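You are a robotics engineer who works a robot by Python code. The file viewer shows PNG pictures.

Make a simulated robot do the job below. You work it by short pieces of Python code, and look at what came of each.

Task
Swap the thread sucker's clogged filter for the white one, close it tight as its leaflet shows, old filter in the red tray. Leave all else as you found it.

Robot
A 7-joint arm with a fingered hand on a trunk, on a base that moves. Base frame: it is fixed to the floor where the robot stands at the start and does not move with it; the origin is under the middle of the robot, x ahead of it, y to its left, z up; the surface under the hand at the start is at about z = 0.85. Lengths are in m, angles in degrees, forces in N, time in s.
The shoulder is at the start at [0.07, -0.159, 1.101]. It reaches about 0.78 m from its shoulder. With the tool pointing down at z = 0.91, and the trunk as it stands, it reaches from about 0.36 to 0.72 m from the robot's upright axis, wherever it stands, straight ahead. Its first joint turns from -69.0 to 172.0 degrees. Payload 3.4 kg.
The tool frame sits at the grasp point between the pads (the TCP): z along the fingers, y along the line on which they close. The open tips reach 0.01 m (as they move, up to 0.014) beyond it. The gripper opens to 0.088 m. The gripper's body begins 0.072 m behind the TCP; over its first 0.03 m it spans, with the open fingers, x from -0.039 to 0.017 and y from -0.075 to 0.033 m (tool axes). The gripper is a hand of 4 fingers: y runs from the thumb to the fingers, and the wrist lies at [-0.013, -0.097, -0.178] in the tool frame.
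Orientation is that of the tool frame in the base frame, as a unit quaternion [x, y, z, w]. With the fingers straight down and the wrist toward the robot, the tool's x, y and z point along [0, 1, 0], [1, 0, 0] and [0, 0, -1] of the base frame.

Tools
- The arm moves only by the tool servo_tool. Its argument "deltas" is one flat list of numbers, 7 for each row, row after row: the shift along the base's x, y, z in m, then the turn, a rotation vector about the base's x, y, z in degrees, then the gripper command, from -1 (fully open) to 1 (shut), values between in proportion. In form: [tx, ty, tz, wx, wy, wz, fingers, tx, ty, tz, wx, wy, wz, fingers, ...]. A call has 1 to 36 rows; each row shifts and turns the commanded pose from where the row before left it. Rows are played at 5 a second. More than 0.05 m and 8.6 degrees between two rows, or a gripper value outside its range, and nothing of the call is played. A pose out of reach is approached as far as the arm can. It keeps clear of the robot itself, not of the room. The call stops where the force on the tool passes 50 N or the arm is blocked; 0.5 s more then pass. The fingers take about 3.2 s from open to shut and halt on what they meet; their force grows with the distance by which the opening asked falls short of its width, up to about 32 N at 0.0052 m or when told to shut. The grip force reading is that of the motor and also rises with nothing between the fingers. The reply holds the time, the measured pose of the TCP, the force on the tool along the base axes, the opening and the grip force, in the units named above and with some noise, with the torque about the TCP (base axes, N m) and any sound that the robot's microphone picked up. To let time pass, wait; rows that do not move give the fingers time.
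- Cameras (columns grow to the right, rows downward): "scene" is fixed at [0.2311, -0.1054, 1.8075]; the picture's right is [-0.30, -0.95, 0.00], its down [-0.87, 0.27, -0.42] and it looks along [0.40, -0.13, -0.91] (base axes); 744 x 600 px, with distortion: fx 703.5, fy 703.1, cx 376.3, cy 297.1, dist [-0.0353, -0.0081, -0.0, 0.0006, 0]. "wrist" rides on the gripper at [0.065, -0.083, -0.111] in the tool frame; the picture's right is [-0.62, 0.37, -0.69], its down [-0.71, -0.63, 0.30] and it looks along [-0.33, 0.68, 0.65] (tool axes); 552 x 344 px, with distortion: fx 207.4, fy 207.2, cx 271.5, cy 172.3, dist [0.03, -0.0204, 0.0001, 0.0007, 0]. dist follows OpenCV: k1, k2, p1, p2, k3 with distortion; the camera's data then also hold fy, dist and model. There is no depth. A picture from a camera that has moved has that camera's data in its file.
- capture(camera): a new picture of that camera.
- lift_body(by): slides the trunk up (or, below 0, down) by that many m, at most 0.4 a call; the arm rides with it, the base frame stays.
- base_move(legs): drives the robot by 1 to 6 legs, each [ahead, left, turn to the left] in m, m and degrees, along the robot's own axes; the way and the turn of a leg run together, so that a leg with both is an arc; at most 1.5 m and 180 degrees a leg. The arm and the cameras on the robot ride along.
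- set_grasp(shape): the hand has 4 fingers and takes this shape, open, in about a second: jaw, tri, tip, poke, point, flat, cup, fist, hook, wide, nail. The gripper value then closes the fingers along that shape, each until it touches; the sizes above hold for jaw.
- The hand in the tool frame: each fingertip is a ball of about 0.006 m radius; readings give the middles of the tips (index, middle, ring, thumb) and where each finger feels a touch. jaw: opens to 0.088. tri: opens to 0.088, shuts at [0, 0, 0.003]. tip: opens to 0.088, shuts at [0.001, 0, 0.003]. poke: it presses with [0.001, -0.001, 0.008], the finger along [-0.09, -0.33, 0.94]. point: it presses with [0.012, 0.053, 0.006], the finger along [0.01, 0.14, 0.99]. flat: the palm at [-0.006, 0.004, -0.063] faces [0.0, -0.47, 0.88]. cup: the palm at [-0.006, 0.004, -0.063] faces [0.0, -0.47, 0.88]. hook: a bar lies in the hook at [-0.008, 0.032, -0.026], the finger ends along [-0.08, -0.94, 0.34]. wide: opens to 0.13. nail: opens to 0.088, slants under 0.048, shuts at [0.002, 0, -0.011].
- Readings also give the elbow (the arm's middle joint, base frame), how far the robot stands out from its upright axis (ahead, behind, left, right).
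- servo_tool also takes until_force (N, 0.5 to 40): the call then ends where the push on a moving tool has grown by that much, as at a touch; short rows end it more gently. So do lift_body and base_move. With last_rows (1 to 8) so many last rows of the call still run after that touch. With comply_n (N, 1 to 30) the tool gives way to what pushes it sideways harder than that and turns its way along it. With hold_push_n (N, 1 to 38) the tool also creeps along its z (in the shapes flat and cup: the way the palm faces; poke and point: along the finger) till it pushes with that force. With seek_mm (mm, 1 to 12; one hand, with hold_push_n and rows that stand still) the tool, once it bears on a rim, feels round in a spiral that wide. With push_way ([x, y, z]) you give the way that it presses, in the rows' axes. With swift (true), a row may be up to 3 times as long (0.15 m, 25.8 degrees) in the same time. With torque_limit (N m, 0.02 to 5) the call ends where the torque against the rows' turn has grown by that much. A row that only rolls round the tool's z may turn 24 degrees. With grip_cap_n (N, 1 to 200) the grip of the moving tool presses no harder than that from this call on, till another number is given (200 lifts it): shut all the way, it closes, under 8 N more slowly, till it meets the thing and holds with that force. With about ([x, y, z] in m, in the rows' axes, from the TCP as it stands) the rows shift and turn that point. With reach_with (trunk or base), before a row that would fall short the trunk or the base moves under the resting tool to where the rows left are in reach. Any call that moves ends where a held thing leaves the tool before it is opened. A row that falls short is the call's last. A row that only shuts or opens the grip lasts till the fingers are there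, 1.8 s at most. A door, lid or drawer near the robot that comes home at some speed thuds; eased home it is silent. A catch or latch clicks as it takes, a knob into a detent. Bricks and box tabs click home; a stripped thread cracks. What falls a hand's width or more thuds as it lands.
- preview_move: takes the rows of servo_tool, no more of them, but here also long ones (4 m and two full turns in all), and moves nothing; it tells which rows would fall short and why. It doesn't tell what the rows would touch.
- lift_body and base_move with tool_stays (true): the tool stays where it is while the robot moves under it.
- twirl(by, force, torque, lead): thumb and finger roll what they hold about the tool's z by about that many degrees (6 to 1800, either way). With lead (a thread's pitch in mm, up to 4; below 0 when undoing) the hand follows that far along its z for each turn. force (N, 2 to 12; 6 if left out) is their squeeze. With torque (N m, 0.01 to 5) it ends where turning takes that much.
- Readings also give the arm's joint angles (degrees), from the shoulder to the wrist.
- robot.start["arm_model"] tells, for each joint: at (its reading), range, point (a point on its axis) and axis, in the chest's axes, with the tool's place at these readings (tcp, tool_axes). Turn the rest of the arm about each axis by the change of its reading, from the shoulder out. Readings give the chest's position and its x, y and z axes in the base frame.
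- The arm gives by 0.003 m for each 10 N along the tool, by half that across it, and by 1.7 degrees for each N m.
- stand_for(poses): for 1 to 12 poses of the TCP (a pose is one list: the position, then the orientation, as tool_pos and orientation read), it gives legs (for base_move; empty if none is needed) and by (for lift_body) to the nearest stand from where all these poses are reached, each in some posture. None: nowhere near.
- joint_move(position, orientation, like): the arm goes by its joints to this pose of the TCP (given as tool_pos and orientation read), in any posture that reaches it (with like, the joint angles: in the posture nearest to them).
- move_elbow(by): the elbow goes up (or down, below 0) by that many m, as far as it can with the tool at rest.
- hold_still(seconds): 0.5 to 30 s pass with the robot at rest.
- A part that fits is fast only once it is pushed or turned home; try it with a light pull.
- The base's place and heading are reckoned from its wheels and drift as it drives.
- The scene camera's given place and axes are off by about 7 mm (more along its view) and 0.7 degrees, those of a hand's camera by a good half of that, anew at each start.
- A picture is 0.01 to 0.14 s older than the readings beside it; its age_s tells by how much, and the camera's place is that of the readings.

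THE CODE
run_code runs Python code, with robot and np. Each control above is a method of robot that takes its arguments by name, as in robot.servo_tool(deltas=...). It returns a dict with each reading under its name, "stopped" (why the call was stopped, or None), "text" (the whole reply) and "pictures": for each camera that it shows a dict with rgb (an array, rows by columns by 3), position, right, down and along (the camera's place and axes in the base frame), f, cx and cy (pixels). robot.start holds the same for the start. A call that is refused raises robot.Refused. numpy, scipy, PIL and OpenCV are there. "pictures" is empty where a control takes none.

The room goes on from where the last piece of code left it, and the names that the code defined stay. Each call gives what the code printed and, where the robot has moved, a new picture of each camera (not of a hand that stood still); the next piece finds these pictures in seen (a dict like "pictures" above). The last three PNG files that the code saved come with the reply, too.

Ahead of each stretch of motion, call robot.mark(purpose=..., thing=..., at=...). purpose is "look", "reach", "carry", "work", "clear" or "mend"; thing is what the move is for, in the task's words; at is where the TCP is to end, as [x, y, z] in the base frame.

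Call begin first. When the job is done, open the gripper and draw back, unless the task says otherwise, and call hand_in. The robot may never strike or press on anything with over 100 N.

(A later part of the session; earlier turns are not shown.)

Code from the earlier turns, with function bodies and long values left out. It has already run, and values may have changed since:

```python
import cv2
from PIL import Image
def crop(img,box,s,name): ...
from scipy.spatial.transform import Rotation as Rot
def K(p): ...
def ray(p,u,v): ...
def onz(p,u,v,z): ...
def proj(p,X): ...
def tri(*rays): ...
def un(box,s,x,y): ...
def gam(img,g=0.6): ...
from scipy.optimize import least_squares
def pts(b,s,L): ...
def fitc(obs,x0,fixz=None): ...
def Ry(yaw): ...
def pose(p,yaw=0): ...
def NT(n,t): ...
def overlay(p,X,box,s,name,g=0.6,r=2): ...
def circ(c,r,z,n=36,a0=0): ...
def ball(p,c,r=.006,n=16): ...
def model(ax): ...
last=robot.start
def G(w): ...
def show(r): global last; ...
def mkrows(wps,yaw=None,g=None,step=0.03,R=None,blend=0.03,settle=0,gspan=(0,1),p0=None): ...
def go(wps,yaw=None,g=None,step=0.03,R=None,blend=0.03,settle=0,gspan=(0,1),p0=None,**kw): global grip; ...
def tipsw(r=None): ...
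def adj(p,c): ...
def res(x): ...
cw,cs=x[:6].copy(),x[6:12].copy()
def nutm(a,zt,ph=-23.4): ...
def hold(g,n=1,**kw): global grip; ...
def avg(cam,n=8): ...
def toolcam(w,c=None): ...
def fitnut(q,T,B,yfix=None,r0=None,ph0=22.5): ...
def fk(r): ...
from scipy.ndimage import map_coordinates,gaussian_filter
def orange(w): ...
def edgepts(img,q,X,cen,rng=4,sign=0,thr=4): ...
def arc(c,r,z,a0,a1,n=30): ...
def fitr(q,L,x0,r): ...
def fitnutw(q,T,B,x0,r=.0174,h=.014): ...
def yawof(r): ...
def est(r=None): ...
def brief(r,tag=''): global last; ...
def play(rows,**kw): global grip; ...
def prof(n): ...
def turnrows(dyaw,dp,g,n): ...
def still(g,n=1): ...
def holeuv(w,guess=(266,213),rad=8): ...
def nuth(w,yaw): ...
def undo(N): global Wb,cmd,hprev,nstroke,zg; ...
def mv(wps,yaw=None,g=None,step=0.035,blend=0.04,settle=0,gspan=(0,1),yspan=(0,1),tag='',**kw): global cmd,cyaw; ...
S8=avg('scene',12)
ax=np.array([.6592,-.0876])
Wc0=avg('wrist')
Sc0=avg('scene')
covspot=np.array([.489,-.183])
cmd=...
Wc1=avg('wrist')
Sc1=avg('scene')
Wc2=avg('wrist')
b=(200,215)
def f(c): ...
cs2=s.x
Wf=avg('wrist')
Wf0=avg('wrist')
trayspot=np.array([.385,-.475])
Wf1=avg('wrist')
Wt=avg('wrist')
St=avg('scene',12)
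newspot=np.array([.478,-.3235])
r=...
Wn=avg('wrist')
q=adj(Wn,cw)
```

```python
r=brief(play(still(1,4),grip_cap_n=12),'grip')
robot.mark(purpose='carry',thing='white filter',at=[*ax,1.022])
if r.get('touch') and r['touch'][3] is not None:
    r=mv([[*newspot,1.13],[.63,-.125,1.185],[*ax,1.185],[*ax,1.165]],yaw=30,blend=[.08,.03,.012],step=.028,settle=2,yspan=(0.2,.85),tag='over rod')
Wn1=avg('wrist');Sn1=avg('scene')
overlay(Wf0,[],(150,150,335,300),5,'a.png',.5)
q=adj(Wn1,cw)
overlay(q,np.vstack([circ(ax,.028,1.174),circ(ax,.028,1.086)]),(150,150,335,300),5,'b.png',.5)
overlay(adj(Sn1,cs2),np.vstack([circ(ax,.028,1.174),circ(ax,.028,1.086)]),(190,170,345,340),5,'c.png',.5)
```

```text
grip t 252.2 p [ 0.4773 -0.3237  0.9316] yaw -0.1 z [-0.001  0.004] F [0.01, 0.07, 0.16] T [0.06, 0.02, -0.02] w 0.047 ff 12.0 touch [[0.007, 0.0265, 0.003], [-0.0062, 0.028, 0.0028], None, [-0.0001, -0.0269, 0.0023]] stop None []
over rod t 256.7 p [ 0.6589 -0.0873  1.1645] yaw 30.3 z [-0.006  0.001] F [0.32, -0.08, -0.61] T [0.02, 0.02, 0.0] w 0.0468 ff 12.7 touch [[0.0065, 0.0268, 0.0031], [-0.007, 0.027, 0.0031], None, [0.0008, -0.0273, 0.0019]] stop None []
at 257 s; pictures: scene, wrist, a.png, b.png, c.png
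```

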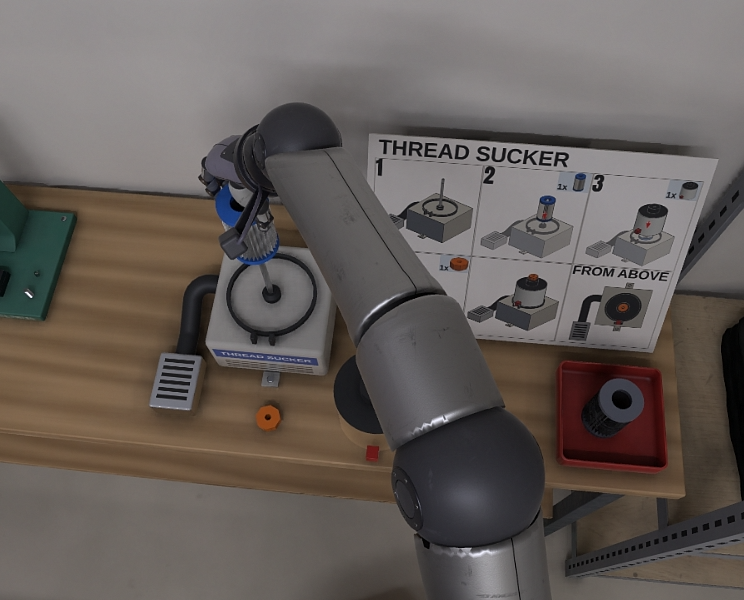

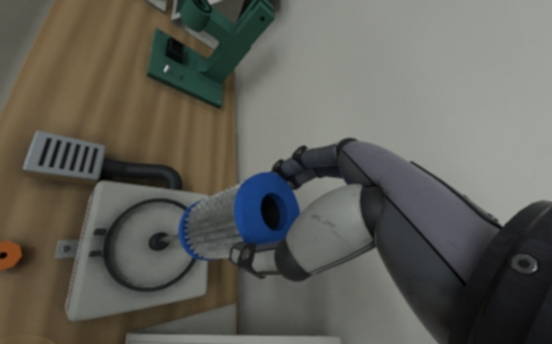

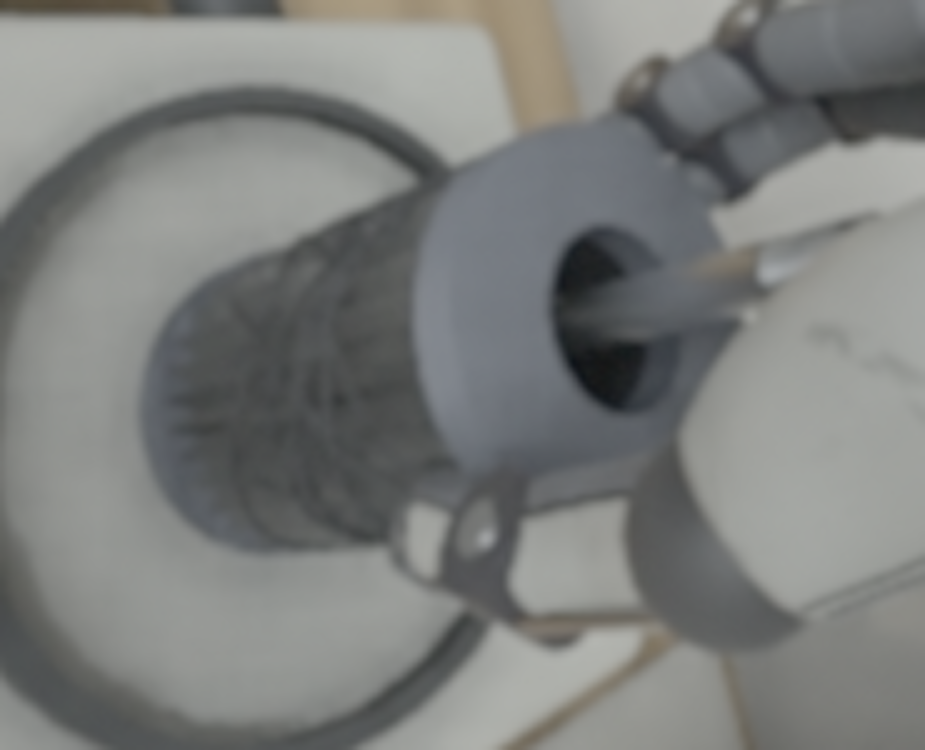

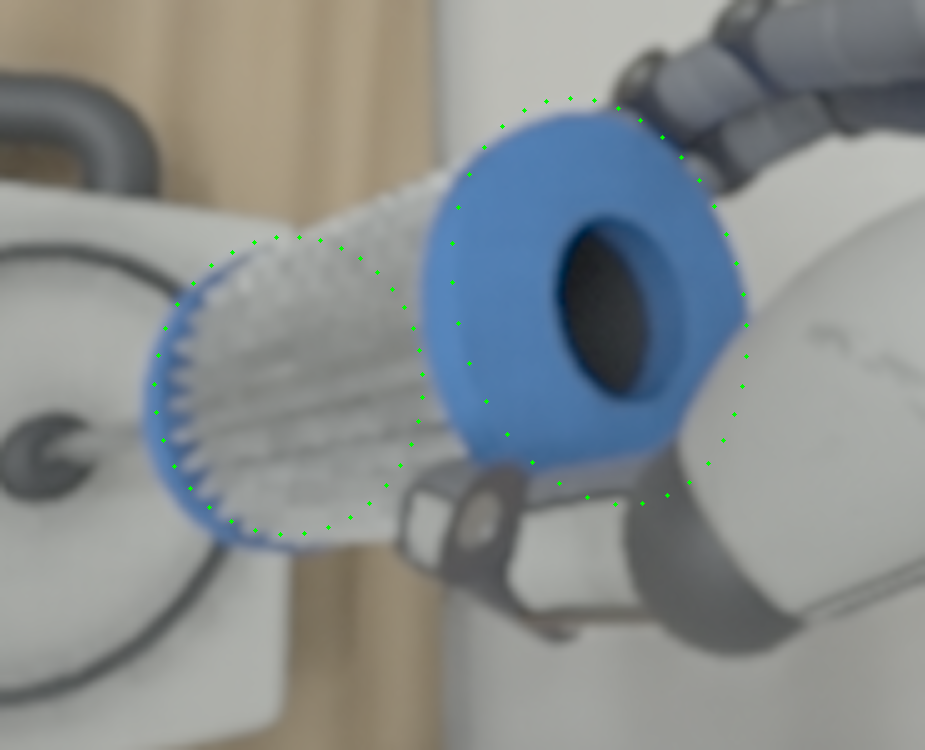

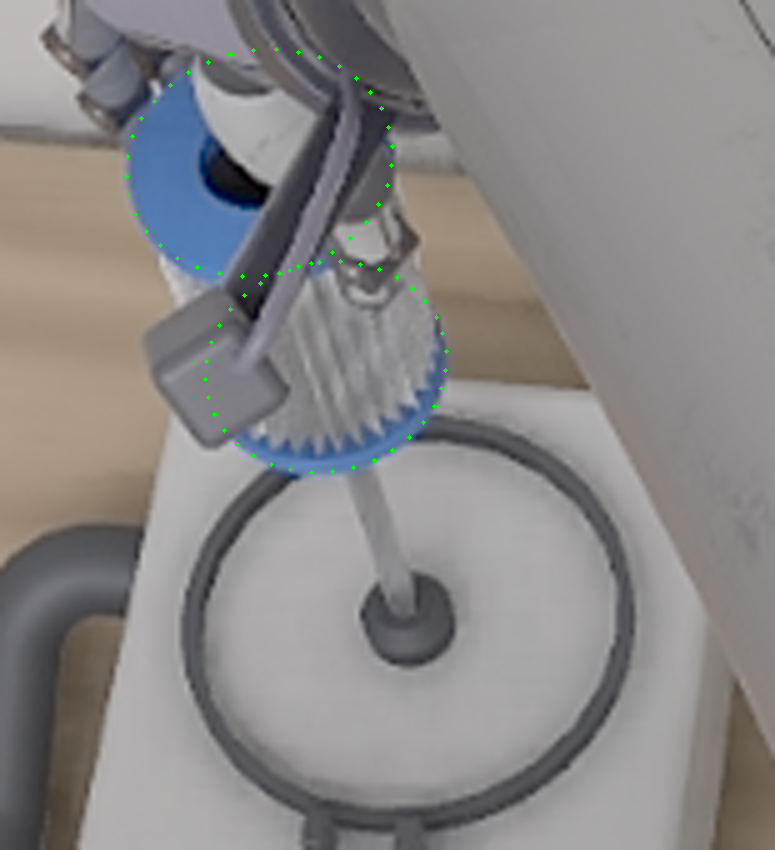

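```python
robot.mark(purpose='carry',thing='white filter',at=[*ax,1.022])
r=mv([[*ax,1.046]],step=.018,tag='on rod')
if not r['stopped']:
    r=brief(play([[0,0,-.003,0,0,0,1]]*11,until_force=6),'down');cmd[2]=est()[2] if r['stopped'] else cmd[2]-.033
Wn2=avg('wrist');Sn2=avg('scene')
overlay(Wn2,[],(110,150,335,320),4,'b.png',.5)
overlay(adj(Sn2,cs2),np.vstack([circ(ax,.028,1.031),circ(ax,.028,.943)]),(200,215,345,385),6,'c.png',.5)
```

```text
on rod t 259.1 p [ 0.6592 -0.0877  1.0448] yaw 30.3 z [-0.003  0.002] F [0.4, -0.5, 0.2] T [-0.03, 0.02, 0.0] w 0.0472 ff 12.3 touch [[0.006, 0.0268, 0.0028], [-0.0058, 0.0267, 0.0028], None, [0.0001, -0.0267, 0.0015]] stop None []
down t 261.9 p [ 0.6597 -0.0873  1.0208] yaw 30.3 z [-0.003  0.002] F [0.2, -0.5, 2.3] T [-0.03, 0.01, 0.02] w 0.0479 ff 12.2 touch [[0.0063, 0.0268, 0.0028], [-0.0072, 0.0271, 0.0034], None, [-0.0008, -0.0268, 0.003]] stop stopped in row 11: the force on the tool changed by as much as was asked; the commanded pose now lies on the row's line, as far along as the tool got []
at 262 s; pictures: scene, wrist, b.png, c.png
```

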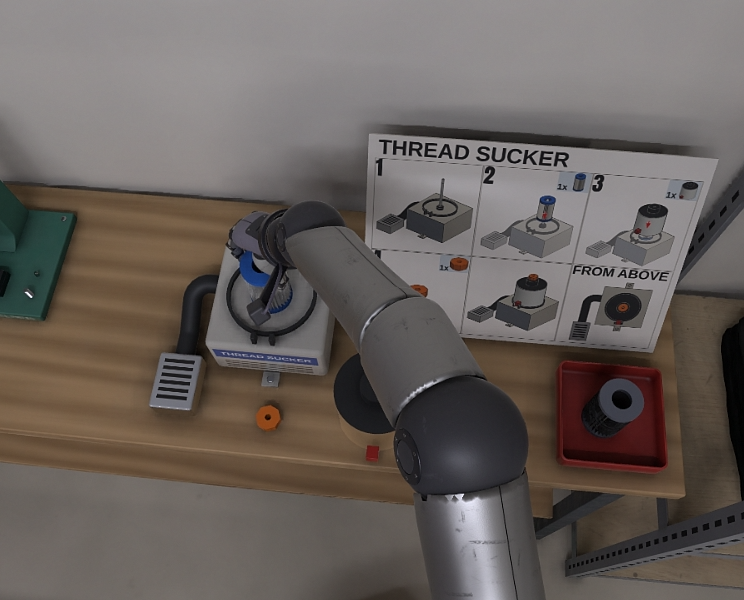

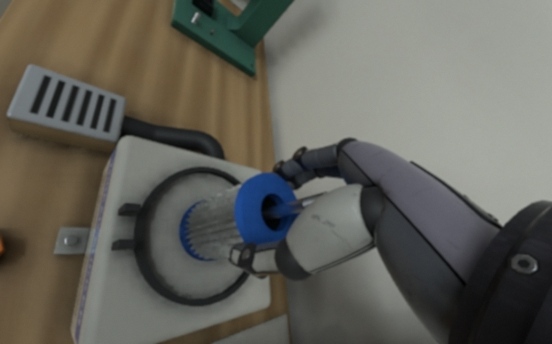

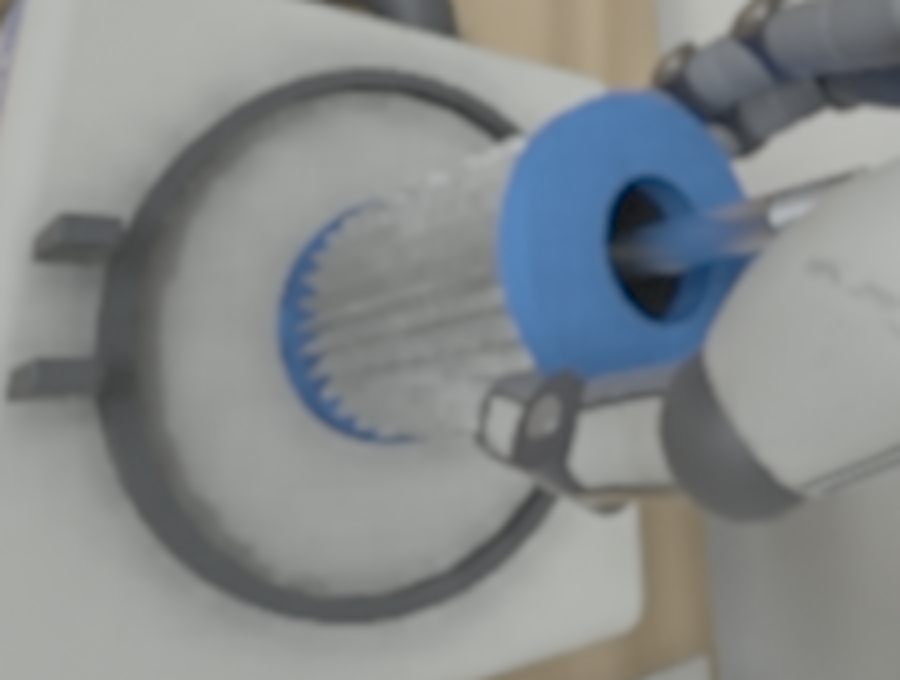

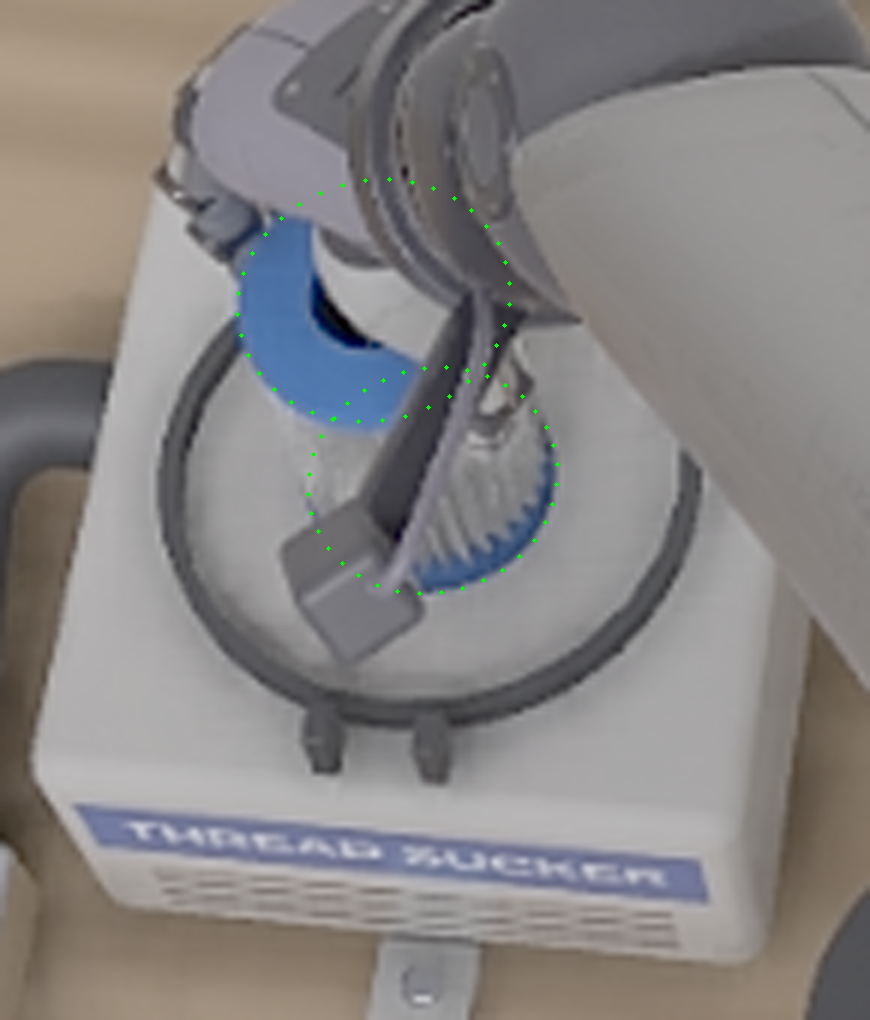

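```python
robot.mark(purpose='clear',thing='white filter',at=[*ax,1.1])
brief(play(still(G(.074),1)),'open');cmd[2]=est()[2]
robot.mark(purpose='reach',thing='cover',at=[*covspot,.9605])
r=mv([[*ax,1.125],[*covspot,1.10],[*covspot,.9607]],yaw=29.8,g=G(.058),blend=[.035,.07],step=.03,settle=2,gspan=(.3,.75),tag='at cover')
Wd=avg('wrist');Sd=avg('scene',12)
overlay(Wd,[],(90,130,335,320),4,'a.png',.45)
overlay(Sd,[],(200,215,345,385),6,'c.png',.5)
```

```text
open t 263.5 p [ 0.66   -0.0872  1.0192] yaw 30.3 z [-0.003  0.002] F [-0.12, 0.07, 0.61] T [-0.03, 0.01, 0.02] w 0.0751 ff 0.1 touch None stop None []
at cover t 267.3 p [ 0.4888 -0.1832  0.9606] yaw 30.3 z [-0.002  0.001] F [-0.25, -0.21, -0.02] T [-0.01, 0.0, -0.02] w 0.0603 ff 0.1 touch None stop None []
at 267 s; pictures: scene, wrist, a.png, c.png
```

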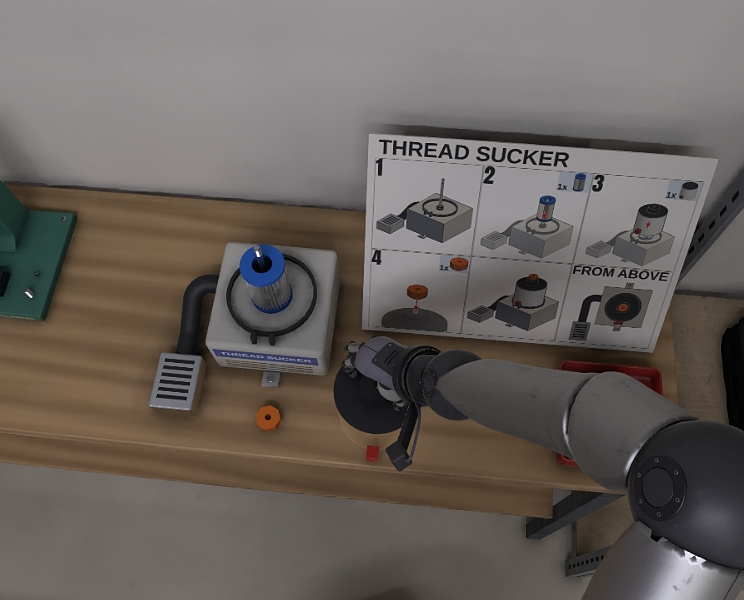

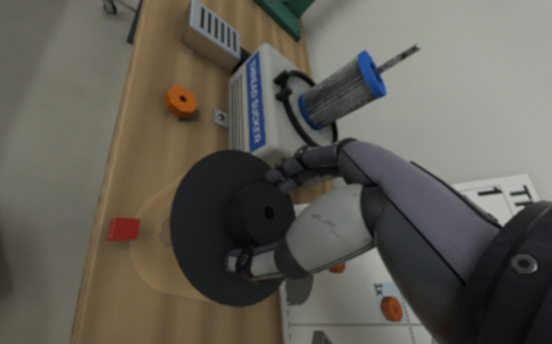

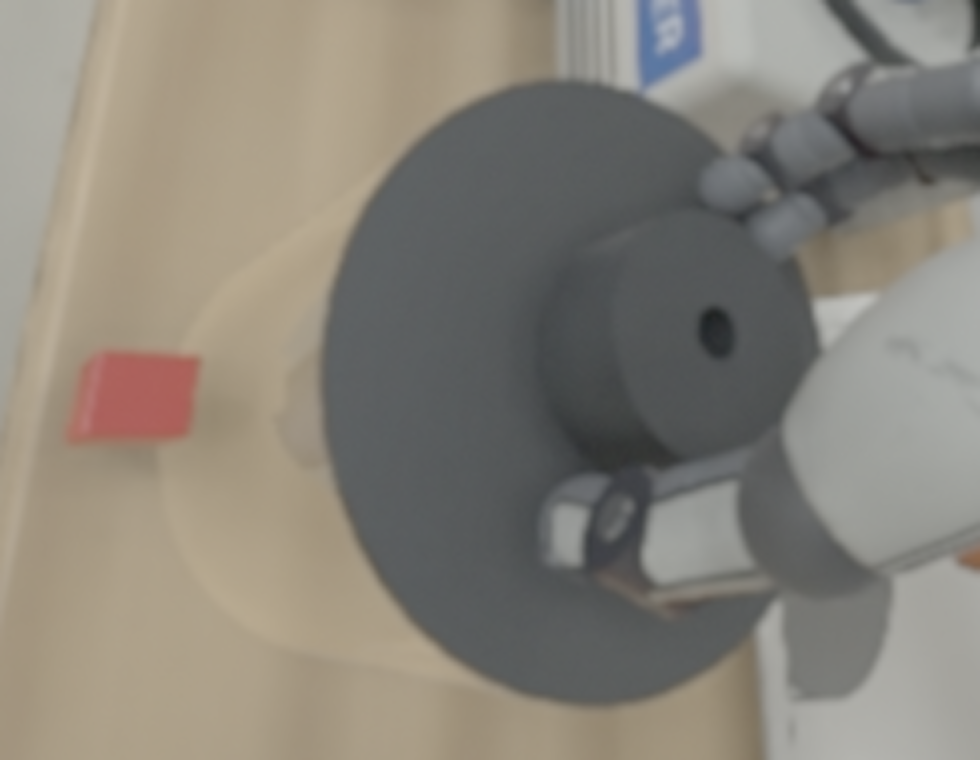

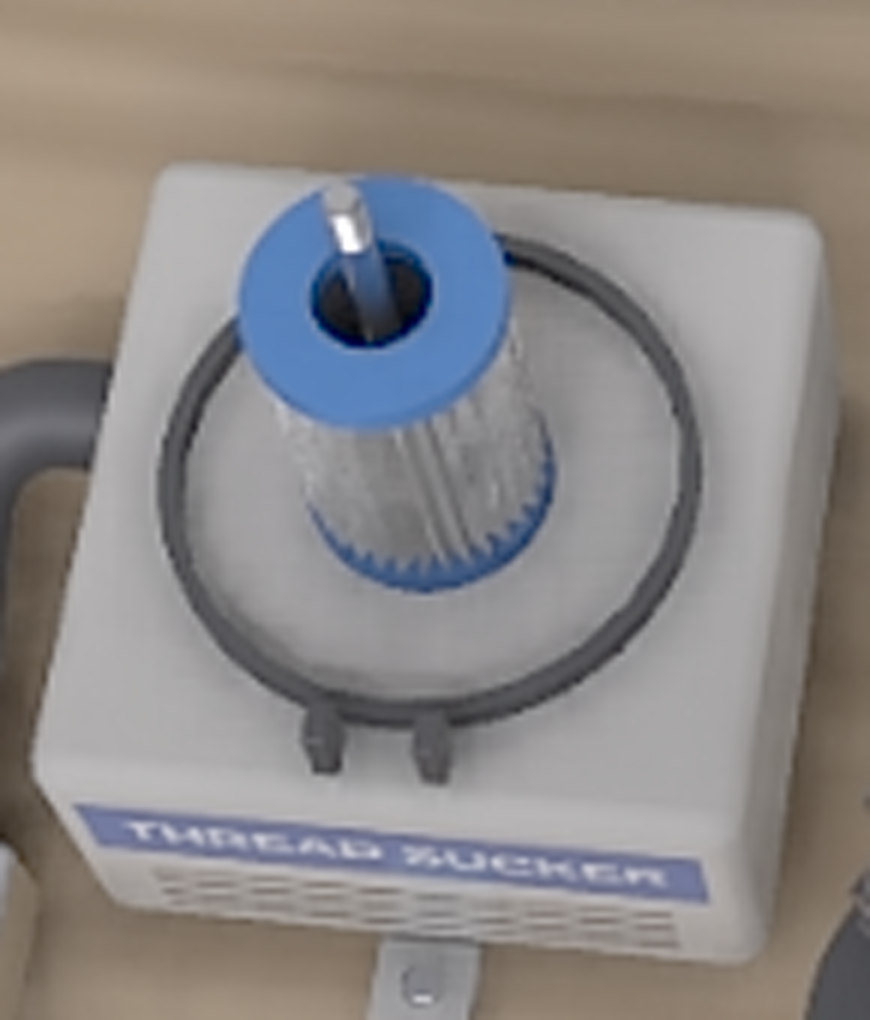

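```python
r=brief(play(still(1,4),grip_cap_n=15),'grip')
robot.mark(purpose='carry',thing='cover',at=[*ax,1.0505])
cyaw=30.3
if r.get('touch') and r['touch'][3] is not None:
    r=mv([[*covspot,1.208],[*ax,1.208],[*ax,1.0965]],yaw=30,blend=[.065,.02],step=.027,settle=3,tag='over')
Wd1=avg('wrist');Sd1=avg('scene',12)
overlay(Wd1,[],(90,130,335,320),4,'a.png',.45)
def side(a,b,box,s,name,g=.5):
    x0,y0,x1,y1=box
    ims=[cv2.resize(np.ascontiguousarray(gam(p['rgb'],g)[y0:y1,x0:x1]),None,fx=s,fy=s,interpolation=cv2.INTER_CUBIC) for p in (a,b)]
    Image.fromarray(np.clip(np.hstack(ims),0,255).astype(np.uint8)).save(name)
side(Sc1,Sd1,(200,200,325,355),6,'b.png')
def shift(a,b,box):
    x0,y0,x1,y1=box
    A=gam(a['rgb'],.5).mean(2).astype(np.float32);B=gam(b['rgb'],.5).mean(2).astype(np.float32)
    M=np.array([[1,0,x0],[0,1,y0]],np.float32)
    cc,M=cv2.findTransformECC(np.ascontiguousarray(A[y0:y1,x0:x1]),B,M,cv2.MOTION_TRANSLATION,(3,100,1e-6),None,1)
    return np.round(M[:,2]-[x0,y0],2),round(cc,3)
def redc(p,box):
    x0,y0,x1,y1=box;im=p['rgb'][y0:y1,x0:x1];w=np.clip((im[...,0]-im[...,1])/(im[...,0]+im[...,1]+10)-.3,0,.15)
    yy,xx=np.mgrid[y0:y1,x0:x1];return np.round([(w*xx).sum()/w.sum(),(w*yy).sum()/w.sum()],2)
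print('hole',shift(Wc1,Wd1,(260,202,280,226)),'nozzle',shift(Wc1,Wd1,(15,105,115,170)))
print('tab W',[redc(w,(100,210,143,255)) for w in (Wc0,Wc1,Wc2,Wd1)],'tab S',[redc(w,(245,309,272,335)) for w in (Sc1,Sd1)])
print('disc S',shift(Sc1,Sd1,(203,235,228,285)))
```

```text
grip t 270.0 p [ 0.4884 -0.1822  0.9605] yaw 30.3 z [-0.002  0.001] F [0.0, 0.12, 0.07] T [-0.01, -0.04, 0.0] w 0.0351 ff 14.6 touch [[0.0059, 0.0175, 0.0027], [-0.0068, 0.0189, 0.0032], None, [-0.0001, -0.0233, 0.0018]] stop None []
over t 275.3 p [ 0.659  -0.0864  1.0972] yaw 30.0 z [-0.002  0.001] F [0.61, 0.14, -1.99] T [-0.03, 0.01, -0.02] w 0.0328 ff 14.6 touch [[0.0063, 0.0182, 0.0028], [-0.007, 0.0179, 0.0026], None, [0.0002, -0.0236, 0.003]] stop None []
hole (array([-1.21,  2.17]), 0.996) nozzle (array([0.18, 0.22]), 0.999)
tab W [array([124.  , 229.94]), array([124.53, 231.2 ]), array([124.07, 229.62]), array([122.94, 228.96])] tab S [array([256.69, 320.36]), array([254.81, 321.31])]
disc S (array([0.28, 0.19]), 0.985)
at 275 s; pictures: scene, wrist, a.png, b.png
```

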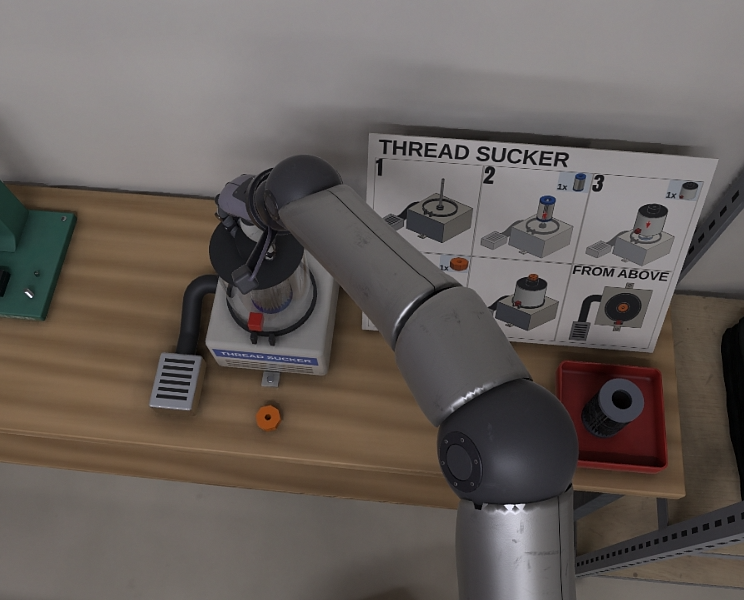

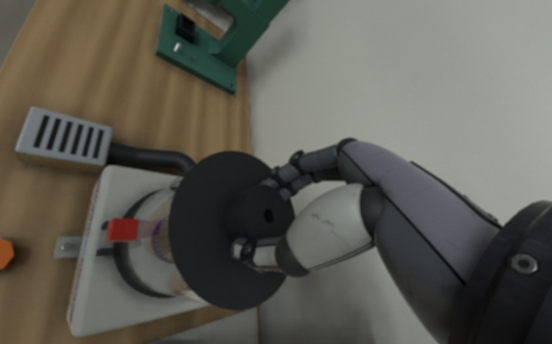

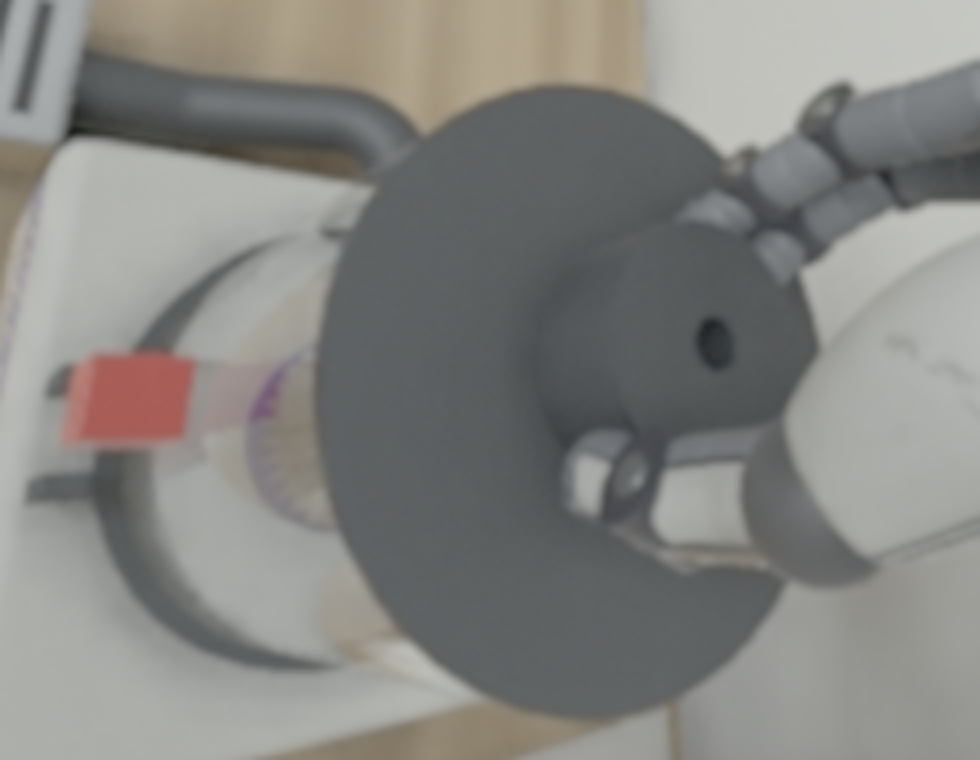

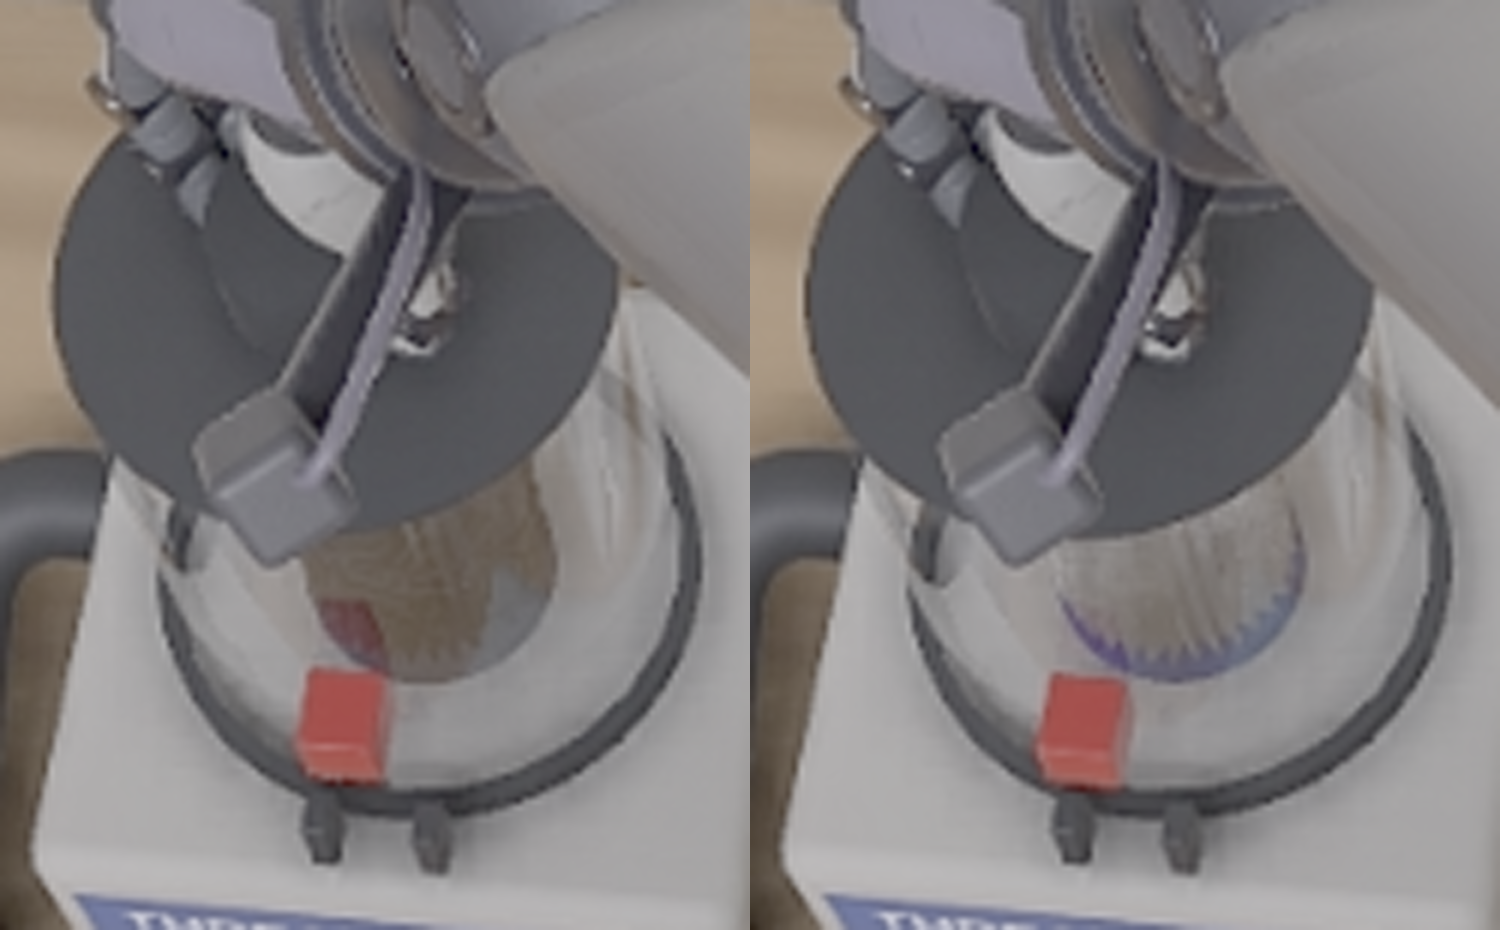

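```python
Rt30=Ry(30);P0c=np.array([*ax,1.0505])
def worldcam(w,P,R):
    q=toolcam(w);q['position']=P+R.apply(q['position'])
    for k in ('right','down','along'): q[k]=R.apply(q[k])
    return q
qW=worldcam(Wc0,P0c,Rt30);qS=adj(Sc0,cs2)
def feats(w,s,dz):
    aW=np.vstack([arc(ax,.0555,1.036,55,245,48)])
    aS=[arc(ax,.0555,1.036+dz,50,125,16),arc(ax,.0555,1.036+dz,165,235,14)]
    def ed(img,q,X,z):
        pr=proj(q,X);c=proj(q,[*ax,z])[0];out=[]
        for i,p in enumerate(pr):
            t=pr[min(i+1,len(pr)-1)]-pr[max(i-1,0)];n=np.array([t[1],-t[0]]);n/=np.linalg.norm(n)
            if n@(p-c)<0:n=-n
            ss=np.arange(-6,6.01,.05);v=map_coordinates(img,[p[1]+ss*n[1],p[0]+ss*n[0]],order=3)
            out.append(p+ss[np.argmax(np.gradient(v,ss))]*n)
        return np.array(out)
    eW=ed(w['rgb'].mean(2),qW,aW,1.036);eS=np.vstack([ed(s['rgb'].mean(2),qS,a,1.036+dz) for a in aS])
    u,v=proj(qS,[.60,-.062,.96+dz])[0].astype(int)
    return dict(eW=eW,eS=eS,tW=redc(w,(100,210,143,255)),tS=redc(s,(u-14,v-12,u+14,v+14)),dz=dz)
F0=feats(Wc0,Sc0,0);F1=feats(Wc1,Sc1,.0462);F2=feats(Wd1,Sd1,.0465)
tab0,e=tri(ray(qW,*F0['tW']),ray(qS,*F0['tS']));print(tab0,e)
tabW=onz(qW,*F0['tW'],.962);tabS=onz(qS,*F0['tS'],.962);print(tabW,tabS)
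def radial(q,E,t,R,off):
    out=[]
    for uv in E:
        o,d=ray(q,*uv);o=R.inv().apply(o-off-P0c-t)+P0c;d=R.inv().apply(d)
        X=o+d*(1.035-o[2])/d[2];out.append(np.linalg.norm(X[:2]-ax))
    return np.array(out)
I=Rot.identity();Z=np.zeros(3)
rW0=radial(qW,F0['eW'],Z,I,Z);rS0=radial(qS,F0['eS'],Z,I,Z)
def fitcov(F,hole=None):
    def f(x):
        t=x[:3]/1000;R=Rot.from_rotvec(x[3:6],degrees=True);off=np.array([0,0,F['dz']])+x[6:]/1000
        T=lambda X:R.apply(X-P0c)+P0c+t
        r=[(radial(qW,F['eW'],t,R,Z)-rW0)/.0003,(radial(qS,F['eS'],t,R,off)-rS0)/.0004,(proj(qW,T(tabW))[0]-F['tW'])/.2,(proj(qS,T(tabS)+off)[0]-F['tS'])/.3,x[6:]/.6,x[:3]/1.5]
        if hole is not None:r.append((proj(qW,T(hole[0]))[0]-hole[1])/.15)
        return np.concatenate(r)
    s=least_squares(f,np.zeros(9),loss='soft_l1',diff_step=None);sd=np.sqrt(np.diag(np.linalg.inv(s.jac.T@s.jac)))
    print(s.x.round(2),sd.round(2),np.median(np.abs(s.fun)).round(2));return s.x
x1=fitcov(F1)
h1=np.array(un((90,130),4,720,335));H1=onz(qW,*h1,1.059);H0=Rot.from_rotvec(x1[3:6],degrees=True).inv().apply(H1-P0c-x1[:3]/1000)+P0c;print(H0)
x2=fitcov(F2,(H0,h1+[-1.21,2.17]))
print('posts',onz(qS,*un(b,6,322,738),.955),onz(qS,*un(b,6,431,746),.955),'tab',onz(qS,*redc(S8,(248,322,275,348)),.962))
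```

```text
[ 0.5949 -0.0626  0.9735] [np.float64(0.0002035823013841538), np.float64(0.00020358230138416838)]
[ 0.5973 -0.0618  0.962 ] [ 0.5999 -0.0622  0.962 ]
[ 0.02  0.01  0.21 -0.53 -0.12  0.26 -0.44  0.27 -0.13] [0.11 0.13 0.3  0.27 0.13 0.31 0.34 0.16 0.56] 0.32
[ 0.6564 -0.0883  1.0588]
[ 1.   -0.34 -2.28  0.83  0.79 -0.11 -1.69  0.03 -0.02] [0.33 0.19 0.39 0.33 0.18 0.38 0.38 0.19 0.58] 1.16
posts [ 0.6006 -0.0504  0.955 ] [ 0.5917 -0.0724  0.955 ] tab [ 0.6003 -0.0623  0.962 ]
at 275 s; pictures: none, as the robot has not moved
```

```python
print(((radial(qW,F2['eW'],Z,I,Z)-rW0)*1000).round(1))
print(((radial(qW,F1['eW'],Z,I,Z)-rW0)*1000).round(1))
print(((radial(qS,F2['eS'],Z,I,np.array([0,0,.0465]))-rS0)*1000).round(1))
print(((radial(qS,F1['eS'],Z,I,np.array([0,0,.0462]))-rS0)*1000).round(1))
def fitcov(F,hole=None,x0=np.zeros(9)):
    def f(x,parts=False):
        t=x[:3]/1000;R=Rot.from_rotvec(x[3:6],degrees=True);off=np.array([0,0,F['dz']])+x[6:]/1000
        T=lambda X:R.apply(X-P0c)+P0c+t
        r=[(radial(qW,F['eW'],t,R,Z)-rW0)/.0005,(radial(qS,F['eS'],t,R,off)-rS0)/.0005,(proj(qW,T(tab0))[0]-proj(qW,tab0)[0]+F0['tW']-F['tW'])/.2,(proj(qS,T(tab0)+off)[0]-proj(qS,tab0)[0]+F0['tS']-F['tS'])/.3,(x[6:]-x1[6:])/.3,x[:3]/[1.5,1.5,.7]]
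        if hole is not None:r.append((proj(qW,T(hole[0]))[0]-hole[1])/.15)
        return r if parts else np.concatenate(r)
    s=least_squares(f,x0,loss='soft_l1');sd=np.sqrt(np.diag(np.linalg.inv(s.jac.T@s.jac)))
    print(s.x.round(2),sd.round(2),[np.round(a,1) for a in f(s.x,True)]);return s.x
x2=fitcov(F2,(H0,h1+[-1.21,2.17]))
def diffim(a,b,box,s,name,k=5):
    x0,y0,x1,y1=box;A=gam(a['rgb'],.6)[y0:y1,x0:x1];B=gam(b['rgb'],.6)[y0:y1,x0:x1]
    D=128+k*(B-A*np.median(B/(A+1e-3)))
    Image.fromarray(np.clip(cv2.resize(D.astype(np.float32),None,fx=s,fy=s,interpolation=cv2.INTER_CUBIC),0,255).astype(np.uint8)).save(name)
diffim(Sc1,Sd1,(200,170,325,355),6,'a.png');diffim(Wc1,Wd1,(90,130,335,320),4,'b.png')
```

```text
[-1.2 -1.1 -1.1 -0.8 -0.9 -1.  -1.  -0.9 -0.8 -0.4 -0.6 -0.5 -0.6 -3.1
 -0.7 -0.1  2.1 -0.6 -0.2 -0.1  0.5  0.6  0.4  0.3  0.   0.  -5.4 -5.2
 -4.3 -5.3  0.6  1.1 -6.3  0.5 -3.9 -4.4 -2.8 -4.1 -3.2 -3.6 -0.7 -0.9
 -2.3 -6.   0.   0.3  0.6  0.7]
[-0.2  0.1 -0.3 -0.1 -0.2 -0.2 -0.5 -0.3 -0.3 -0.2 -0.2 -0.3 -0.3 -2.9
 -0.6 -0.1  2.  -0.9  0.1 -0.3  0.1 -0.1 -0.   0.3  0.   0.   0.   0.
 -6.   0.  -2.9  2.7 -3.9  0.5  0.   0.  -0.8  0.   0.   0.   0.   0.
  0.   0.2  0.   0.1  0.1  0.5]
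[-1.4 -1.1 -0.9 -1.2 -1.3 -0.4 -0.4 -0.4  0.1 -2.6  0.1  0.1  0.1  0.
 -3.7  1.  11.1 -3.5  2.3  2.3 -2.4  1.9  1.9 -3.3  2.2  2.3  1.9  1.8
  1.4  1.4]
[-0.3 -0.1 -0.  -0.3 -0.2 -0.2  0.1 -0.2  0.9 -2.3  0.6  0.4  0.2  0.6
 -3.9  0.8  0.5 -4.9  0.9  0.8 -3.7  0.2  0.4 -4.9  0.3  0.3  0.1  0.2
 -0.3 -0.1]
[ 0.75 -0.73 -2.29  1.4   0.7   0.11 -1.26  0.26 -0.26] [0.34 0.2  0.42 0.4  0.22 0.37 0.32 0.17 0.34] [array([  0. ,   0.1,  -0.1,   0.2,  -0.1,  -0.5,  -0.4,  -0.3,  -0.3,
         0.5,  -0. ,   0.1,   0. ,  -5. ,  -0.2,   1. ,   5.2,  -0.1,
         0.7,   0.8,   2. ,   2.1,   1.7,   1.4,   0.7,   0.6, -10.4,
       -10.2,  -8.5, -10.7,   1.2,   2. , -13.1,   0.8,  -8.2,  -9.2,
        -6. ,  -8.7,  -6.7,  -7.5,  -1.5,  -1.9,  -4.5, -11.8,   0.7,
         1.5,   2.5,   3.1]), array([  0.1,   0.5,   0.5,  -0.4,  -0.9,   0.6,   0.2,  -0.1,   0.6,
        -4.9,   0.3,  -0.1,  -0.2,  -0.6,  -8.2,   0.9,  19.4, -10. ,
         1.4,   1.4,  -8.2,   0.3,   0.2, -10.2,   0.6,   1.1,   0.4,
         0.3,  -0.3,   0.1]), array([-0.1, -0.2]), array([ 0.7, -1.2]), array([-2.8, -0. , -0.4]), array([ 0.5, -0.5, -3.3]), array([ 0.3, -3.8])]
at 275 s; pictures: a.png, b.png
```

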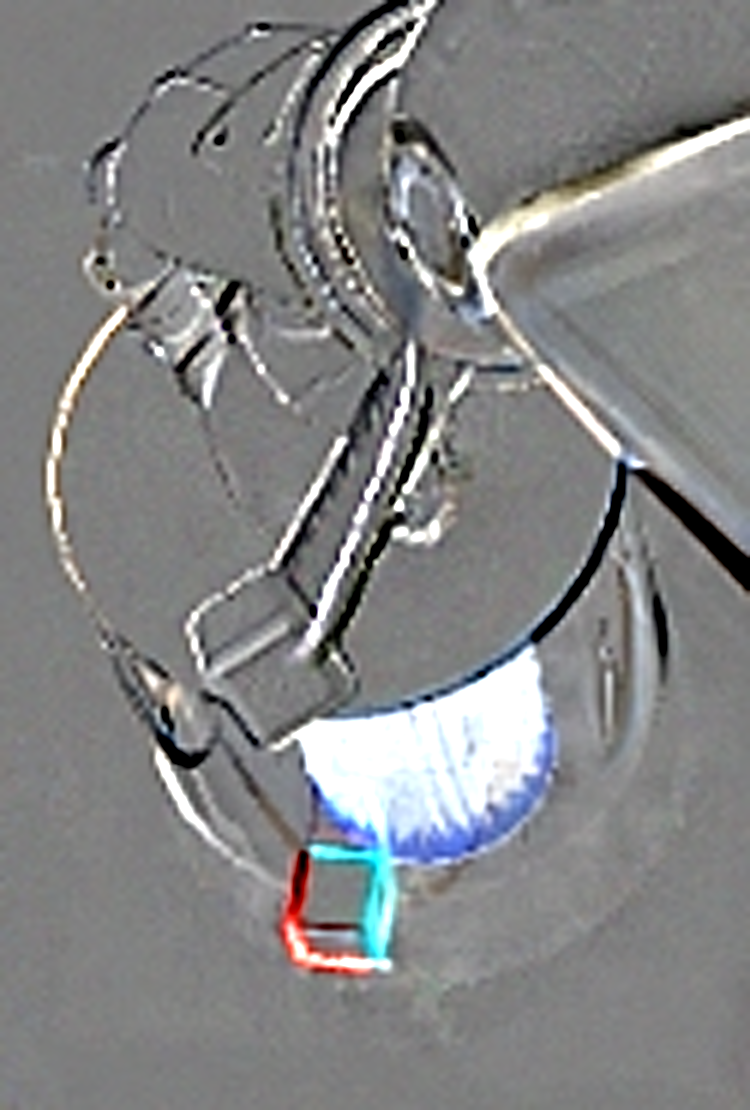

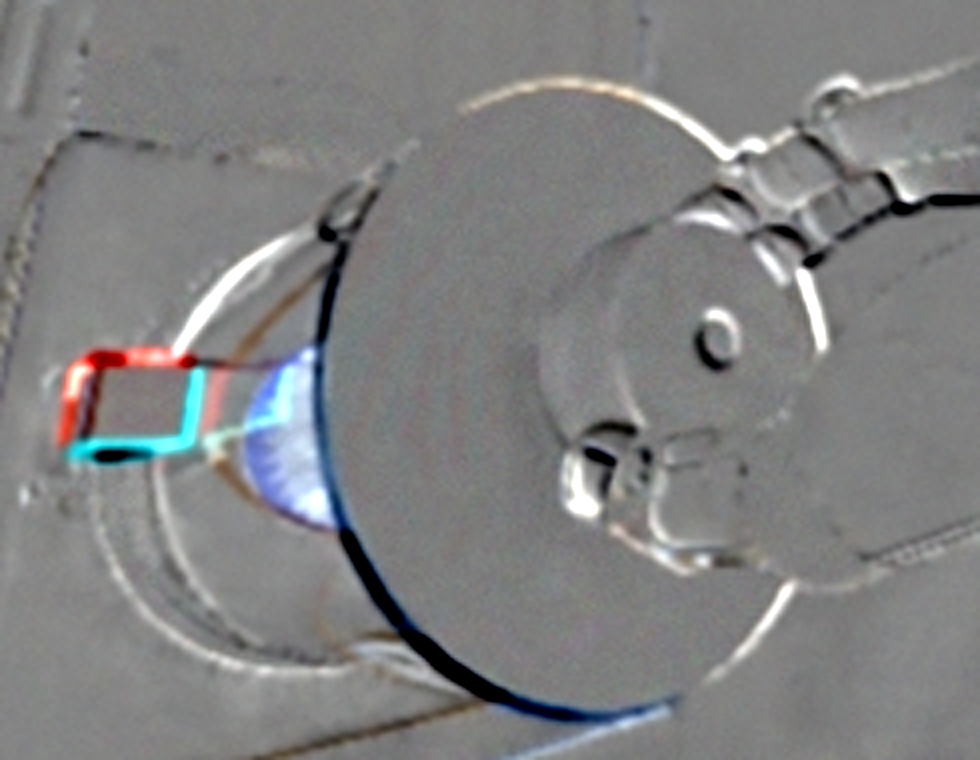

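```python
def ed2(img,q,X,cen):
    pr=proj(q,X);c=proj(q,cen)[0];out=[]
    for i,p in enumerate(pr):
        t=pr[min(i+1,len(pr)-1)]-pr[max(i-1,0)];n=np.array([t[1],-t[0]]);n/=np.linalg.norm(n)
        if n@(p-c)<0:n=-n
        ss=np.arange(-6,7.01,.05);v=map_coordinates(img,[p[1]+ss*n[1],p[0]+ss*n[0]],order=3);d=np.gradient(v,ss)
        k=np.argmax(d>max(5,.35*d.max()))
        while k<len(ss)-1 and d[k+1]>d[k]:k+=1
        out.append(p+ss[k]*n)
    return np.array(out)
def feats(w,s,dz):
    c=[.6555,-.088]
    eW=ed2(w['rgb'].mean(2),qW,arc(c,.0555,1.0385,55,245,48),[*c,1.0385])
    eS=np.vstack([ed2(s['rgb'].mean(2),qS,a,[*ax,1.036+dz]) for a in (arc(ax,.0555,1.035+dz,35,112,16),arc(ax,.0555,1.035+dz,172,240,14))])
    u,v=proj(qS,[.60,-.062,.96+dz])[0].astype(int)
    return dict(eW=eW,eS=eS,tW=redc(w,(100,210,143,255)),tS=redc(s,(u-14,v-12,u+14,v+14)),dz=dz)
F0=feats(Wc0,Sc0,0);F1=feats(Wc1,Sc1,.0455);F2=feats(Wd1,Sd1,.046)
rW0=radial(qW,F0['eW'],Z,I,Z);rS0=radial(qS,F0['eS'],Z,I,Z)
print(((radial(qW,F2['eW'],Z,I,Z)-rW0)*1000).round(1));print(((radial(qS,F2['eS'],Z,I,np.array([0,0,.046]))-rS0)*1000).round(1))
x1=np.zeros(9);x1=fitcov(F1)
H0=Rot.from_rotvec(x1[3:6],degrees=True).inv().apply(H1-P0c-x1[:3]/1000)+P0c
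x2=fitcov(F2,(H0,h1+[-1.21,2.17]))
for nm,X in dict(hole=[*ax,1.035],bottom=[*ax,.943],tab=[.6,-.062,.955]).items():
    for xx in (x1,x2):
        print(nm,((Rot.from_rotvec(xx[3:6],degrees=True).apply(X-P0c)+P0c-X)*1000+xx[:3]+xx[6:]).round(1),end=' ')
    print()
```

```text
[-1.2 -0.9 -1.  -1.  -0.7 -0.9 -0.9 -0.9 -0.8 -0.4 -0.5 -0.5 -0.6  3.8
 -0.3  4.  -4.1 -0.4 -4.2  0.1  0.5  0.7  0.7  0.7  0.9  0.8  1.   1.2
  1.4  1.3  1.4  1.4  1.6  1.5  1.5  1.7  1.5  1.5  1.5  1.4  1.3  1.3
  1.3  1.4  1.   1.8  1.   0.9]
[ 0.6 -1.3 -0.9 -1.1 -0.9 -0.4 -0.5 -1.2 -0.3 -0.3 -0.5  6.8  0.1  0.3
  0.1  0.3 10.9  1.9  1.9 -3.4  1.8  1.7  1.6  1.9  2.1  1.7  1.7  1.2
  1.2  1.1]
[-0.04  0.03 -0.01 -0.34 -0.32  0.54 -0.24  0.43 -0.05] [0.16 0.18 0.37 0.34 0.15 0.31 0.25 0.2  0.29] [array([-0.1,  0.5, -0.3,  0.2, -0.1, -0.1, -0.8,  0. , -0.5,  0.2, -0.2,
       -0.2, -0.5,  8.2, -0.5,  8.1, -6.6, -0.7,  0.3, -0.7, -0.1,  0.6,
       -0.1, -0.2, -0. , -0.2, -0.3, -0. , -0.1, -9.1,  0.1,  0. ,  0.1,
       -0. ,  0. ,  0.3,  0.3, -0.1,  0.1,  0. , -0.1, -0.1,  0.3,  0.2,
       -0.3, -0. ,  0.4,  0.1]), array([  3.6,   0.1,   0.2,  -0.2,   0.4,   0.4,  -0.2,  -0.6,   0.3,
        -0.1,  -0.8,  13.5,  -0.4,   0.5,  -0.5,   0.1,   3.2,  12.3,
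         4.2, -10.5,  -0.2,   0.2,  -0.5,  -0.1,  -0.1,  -0.1,   0. ,
        -0.4,  -0.3,  -0.2]), array([0.1, 0.4]), array([-1.3, -2.4]), array([-0.8,  1.4, -0.2]), array([-0.,  0., -0.])]
[-1.21 -0.9  -0.56  0.68 -0.41 -0.83 -0.29  0.59 -0.04] [0.15 0.08 0.23 0.19 0.14 0.23 0.2  0.16 0.27] [array([-0.3,  0.2, -0. , -0.1,  0.4, -0. , -0.2, -0.2, -0.2,  0.4,  0.1,
       -0. , -0.4,  8.4, -0.1,  8.3, -8.2, -1. , -8.8, -0.4,  0.2,  0.5,
        0.2,  0. ,  0.1, -0.4, -0.1,  0.1,  0.3, -0.1,  0. , -0. ,  0.1,
       -0.1, -0.1,  0.2, -0.2, -0.2, -0.1, -0.2, -0.4, -0.1, -0. ,  0.3,
       -0.3,  1.7,  0.2,  0.3]), array([  3.5,  -0.3,   0.2,  -0.5,  -0.2,   0.8,   0.2,  -1.4,   0.3,
         0. ,  -0.6,  13.9,   0.1,   0.3,  -0.4,  -0.2,  18.1,  -0. ,
         0. , -10.6,  -0.3,  -0.4,  -0.5,   0.2,   0.7,   0.1,   0.2,
        -0.4,  -0.2,   0.1]), array([-0.1,  0.2]), array([-0.6, -3.1]), array([-0.2,  0.5,  0. ]), array([-0.8, -0.6, -0.8]), array([ 0.4, -0.2])]
hole [-0.2  0.4 -0.1] hole [-1.4 -0.1 -0.6] 
bottom [ 0.3 -0.2 -0.1] bottom [-0.7  1.  -0.6] 
tab [ 0.  -0.7 -0.5] tab [-0.4  1.7 -0.7]
at 275 s; pictures: none, as the robot has not moved
```

```python
robot.mark(purpose='carry',thing='cover',at=[*ax,1.0505])
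rows=[[.0011/2,.0004/2,-.002,-.3,.15,.5,1]]*2+[[0,0,-.003,0,0,0,1]]*16
r=brief(play(rows,until_force=6),'down');print(r['text'])
cmd=np.array([ax[0]+.0011,ax[1]+.0004,est()[2]]);cyaw=31
Wd2=avg('wrist');Sd2=avg('scene',12)
overlay(Wd2,[],(90,130,335,320),4,'a.png',.45);side(Sc0,Sd2,(200,200,325,355),6,'b.png')
print(redc(Wd2,(100,210,143,255)),F0['tW'],redc(Sd2,(248,322,275,348)),redc(S8,(248,322,275,348)))
```

```text
down t 278.0 p [ 0.6605 -0.087   1.0763] yaw 30.9 z [-0.01  -0.013] F [0.2, 1.0, -1.3] T [0.0, 0.0, 0.03] w 0.033 ff 15.4 touch [[0.006, 0.0181, 0.0034], [-0.0059, 0.0174, 0.0032], None, [0.0004, -0.0237, 0.0028]] stop stopped in row 11: the force on the tool changed by as much as was asked; the commanded pose now lies on the row's line, as far along as the tool got []
time: 278.0
tool_pos: [0.6611, -0.0865, 1.075]
orientation: [0.493, 0.87, -0.008, -0.001]
force: [0.2, 1.0, -1.3]
wrist_torque: [0.0, 0.0, 0.03]
width: 0.033
finger_force: 15.4
shape: tri
fingertips: [[0.0069, 0.0211, 0.0033], [-0.0073, 0.0222, 0.0038], [-0.0207, -0.0038, -0.0554], [0.0001, -0.0287, 0.0025]]
touch: [[0.006, 0.0181, 0.0034], [-0.0059, 0.0174, 0.0032], -, [0.0004, -0.0237, 0.0028]]
joint angles: [124.5, 14.2, 26.9, 63.2, -18.8, -34.6, -22.0]
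elbow: [0.3096, -0.2134, 1.3366]
joints allow a turn about the tool's z of: [50.0, -40.0]
trunk travel left (down, up): [-0.824, 0.016]
robot x, y, heading: [0.002, -0.0006, 0.2]
stands out: [0.713, 0.225, 0.225, 0.285]
chest position: [0.0008, -0.0015, 1.2017]
chest axes: [[1.0, 0.0, -0.0013], [0.0, 1.0, 0.0006], [0.0013, -0.0006, 1.0]]
stopped in row 11: the force on the tool changed by as much as was asked; the commanded pose now lies on the row's line, as far along as the tool got
[123.19 228.35] [124.   229.94] [258.38 328.07] [261.48 333.17]
at 278 s; pictures: scene, wrist, a.png, b.png
```

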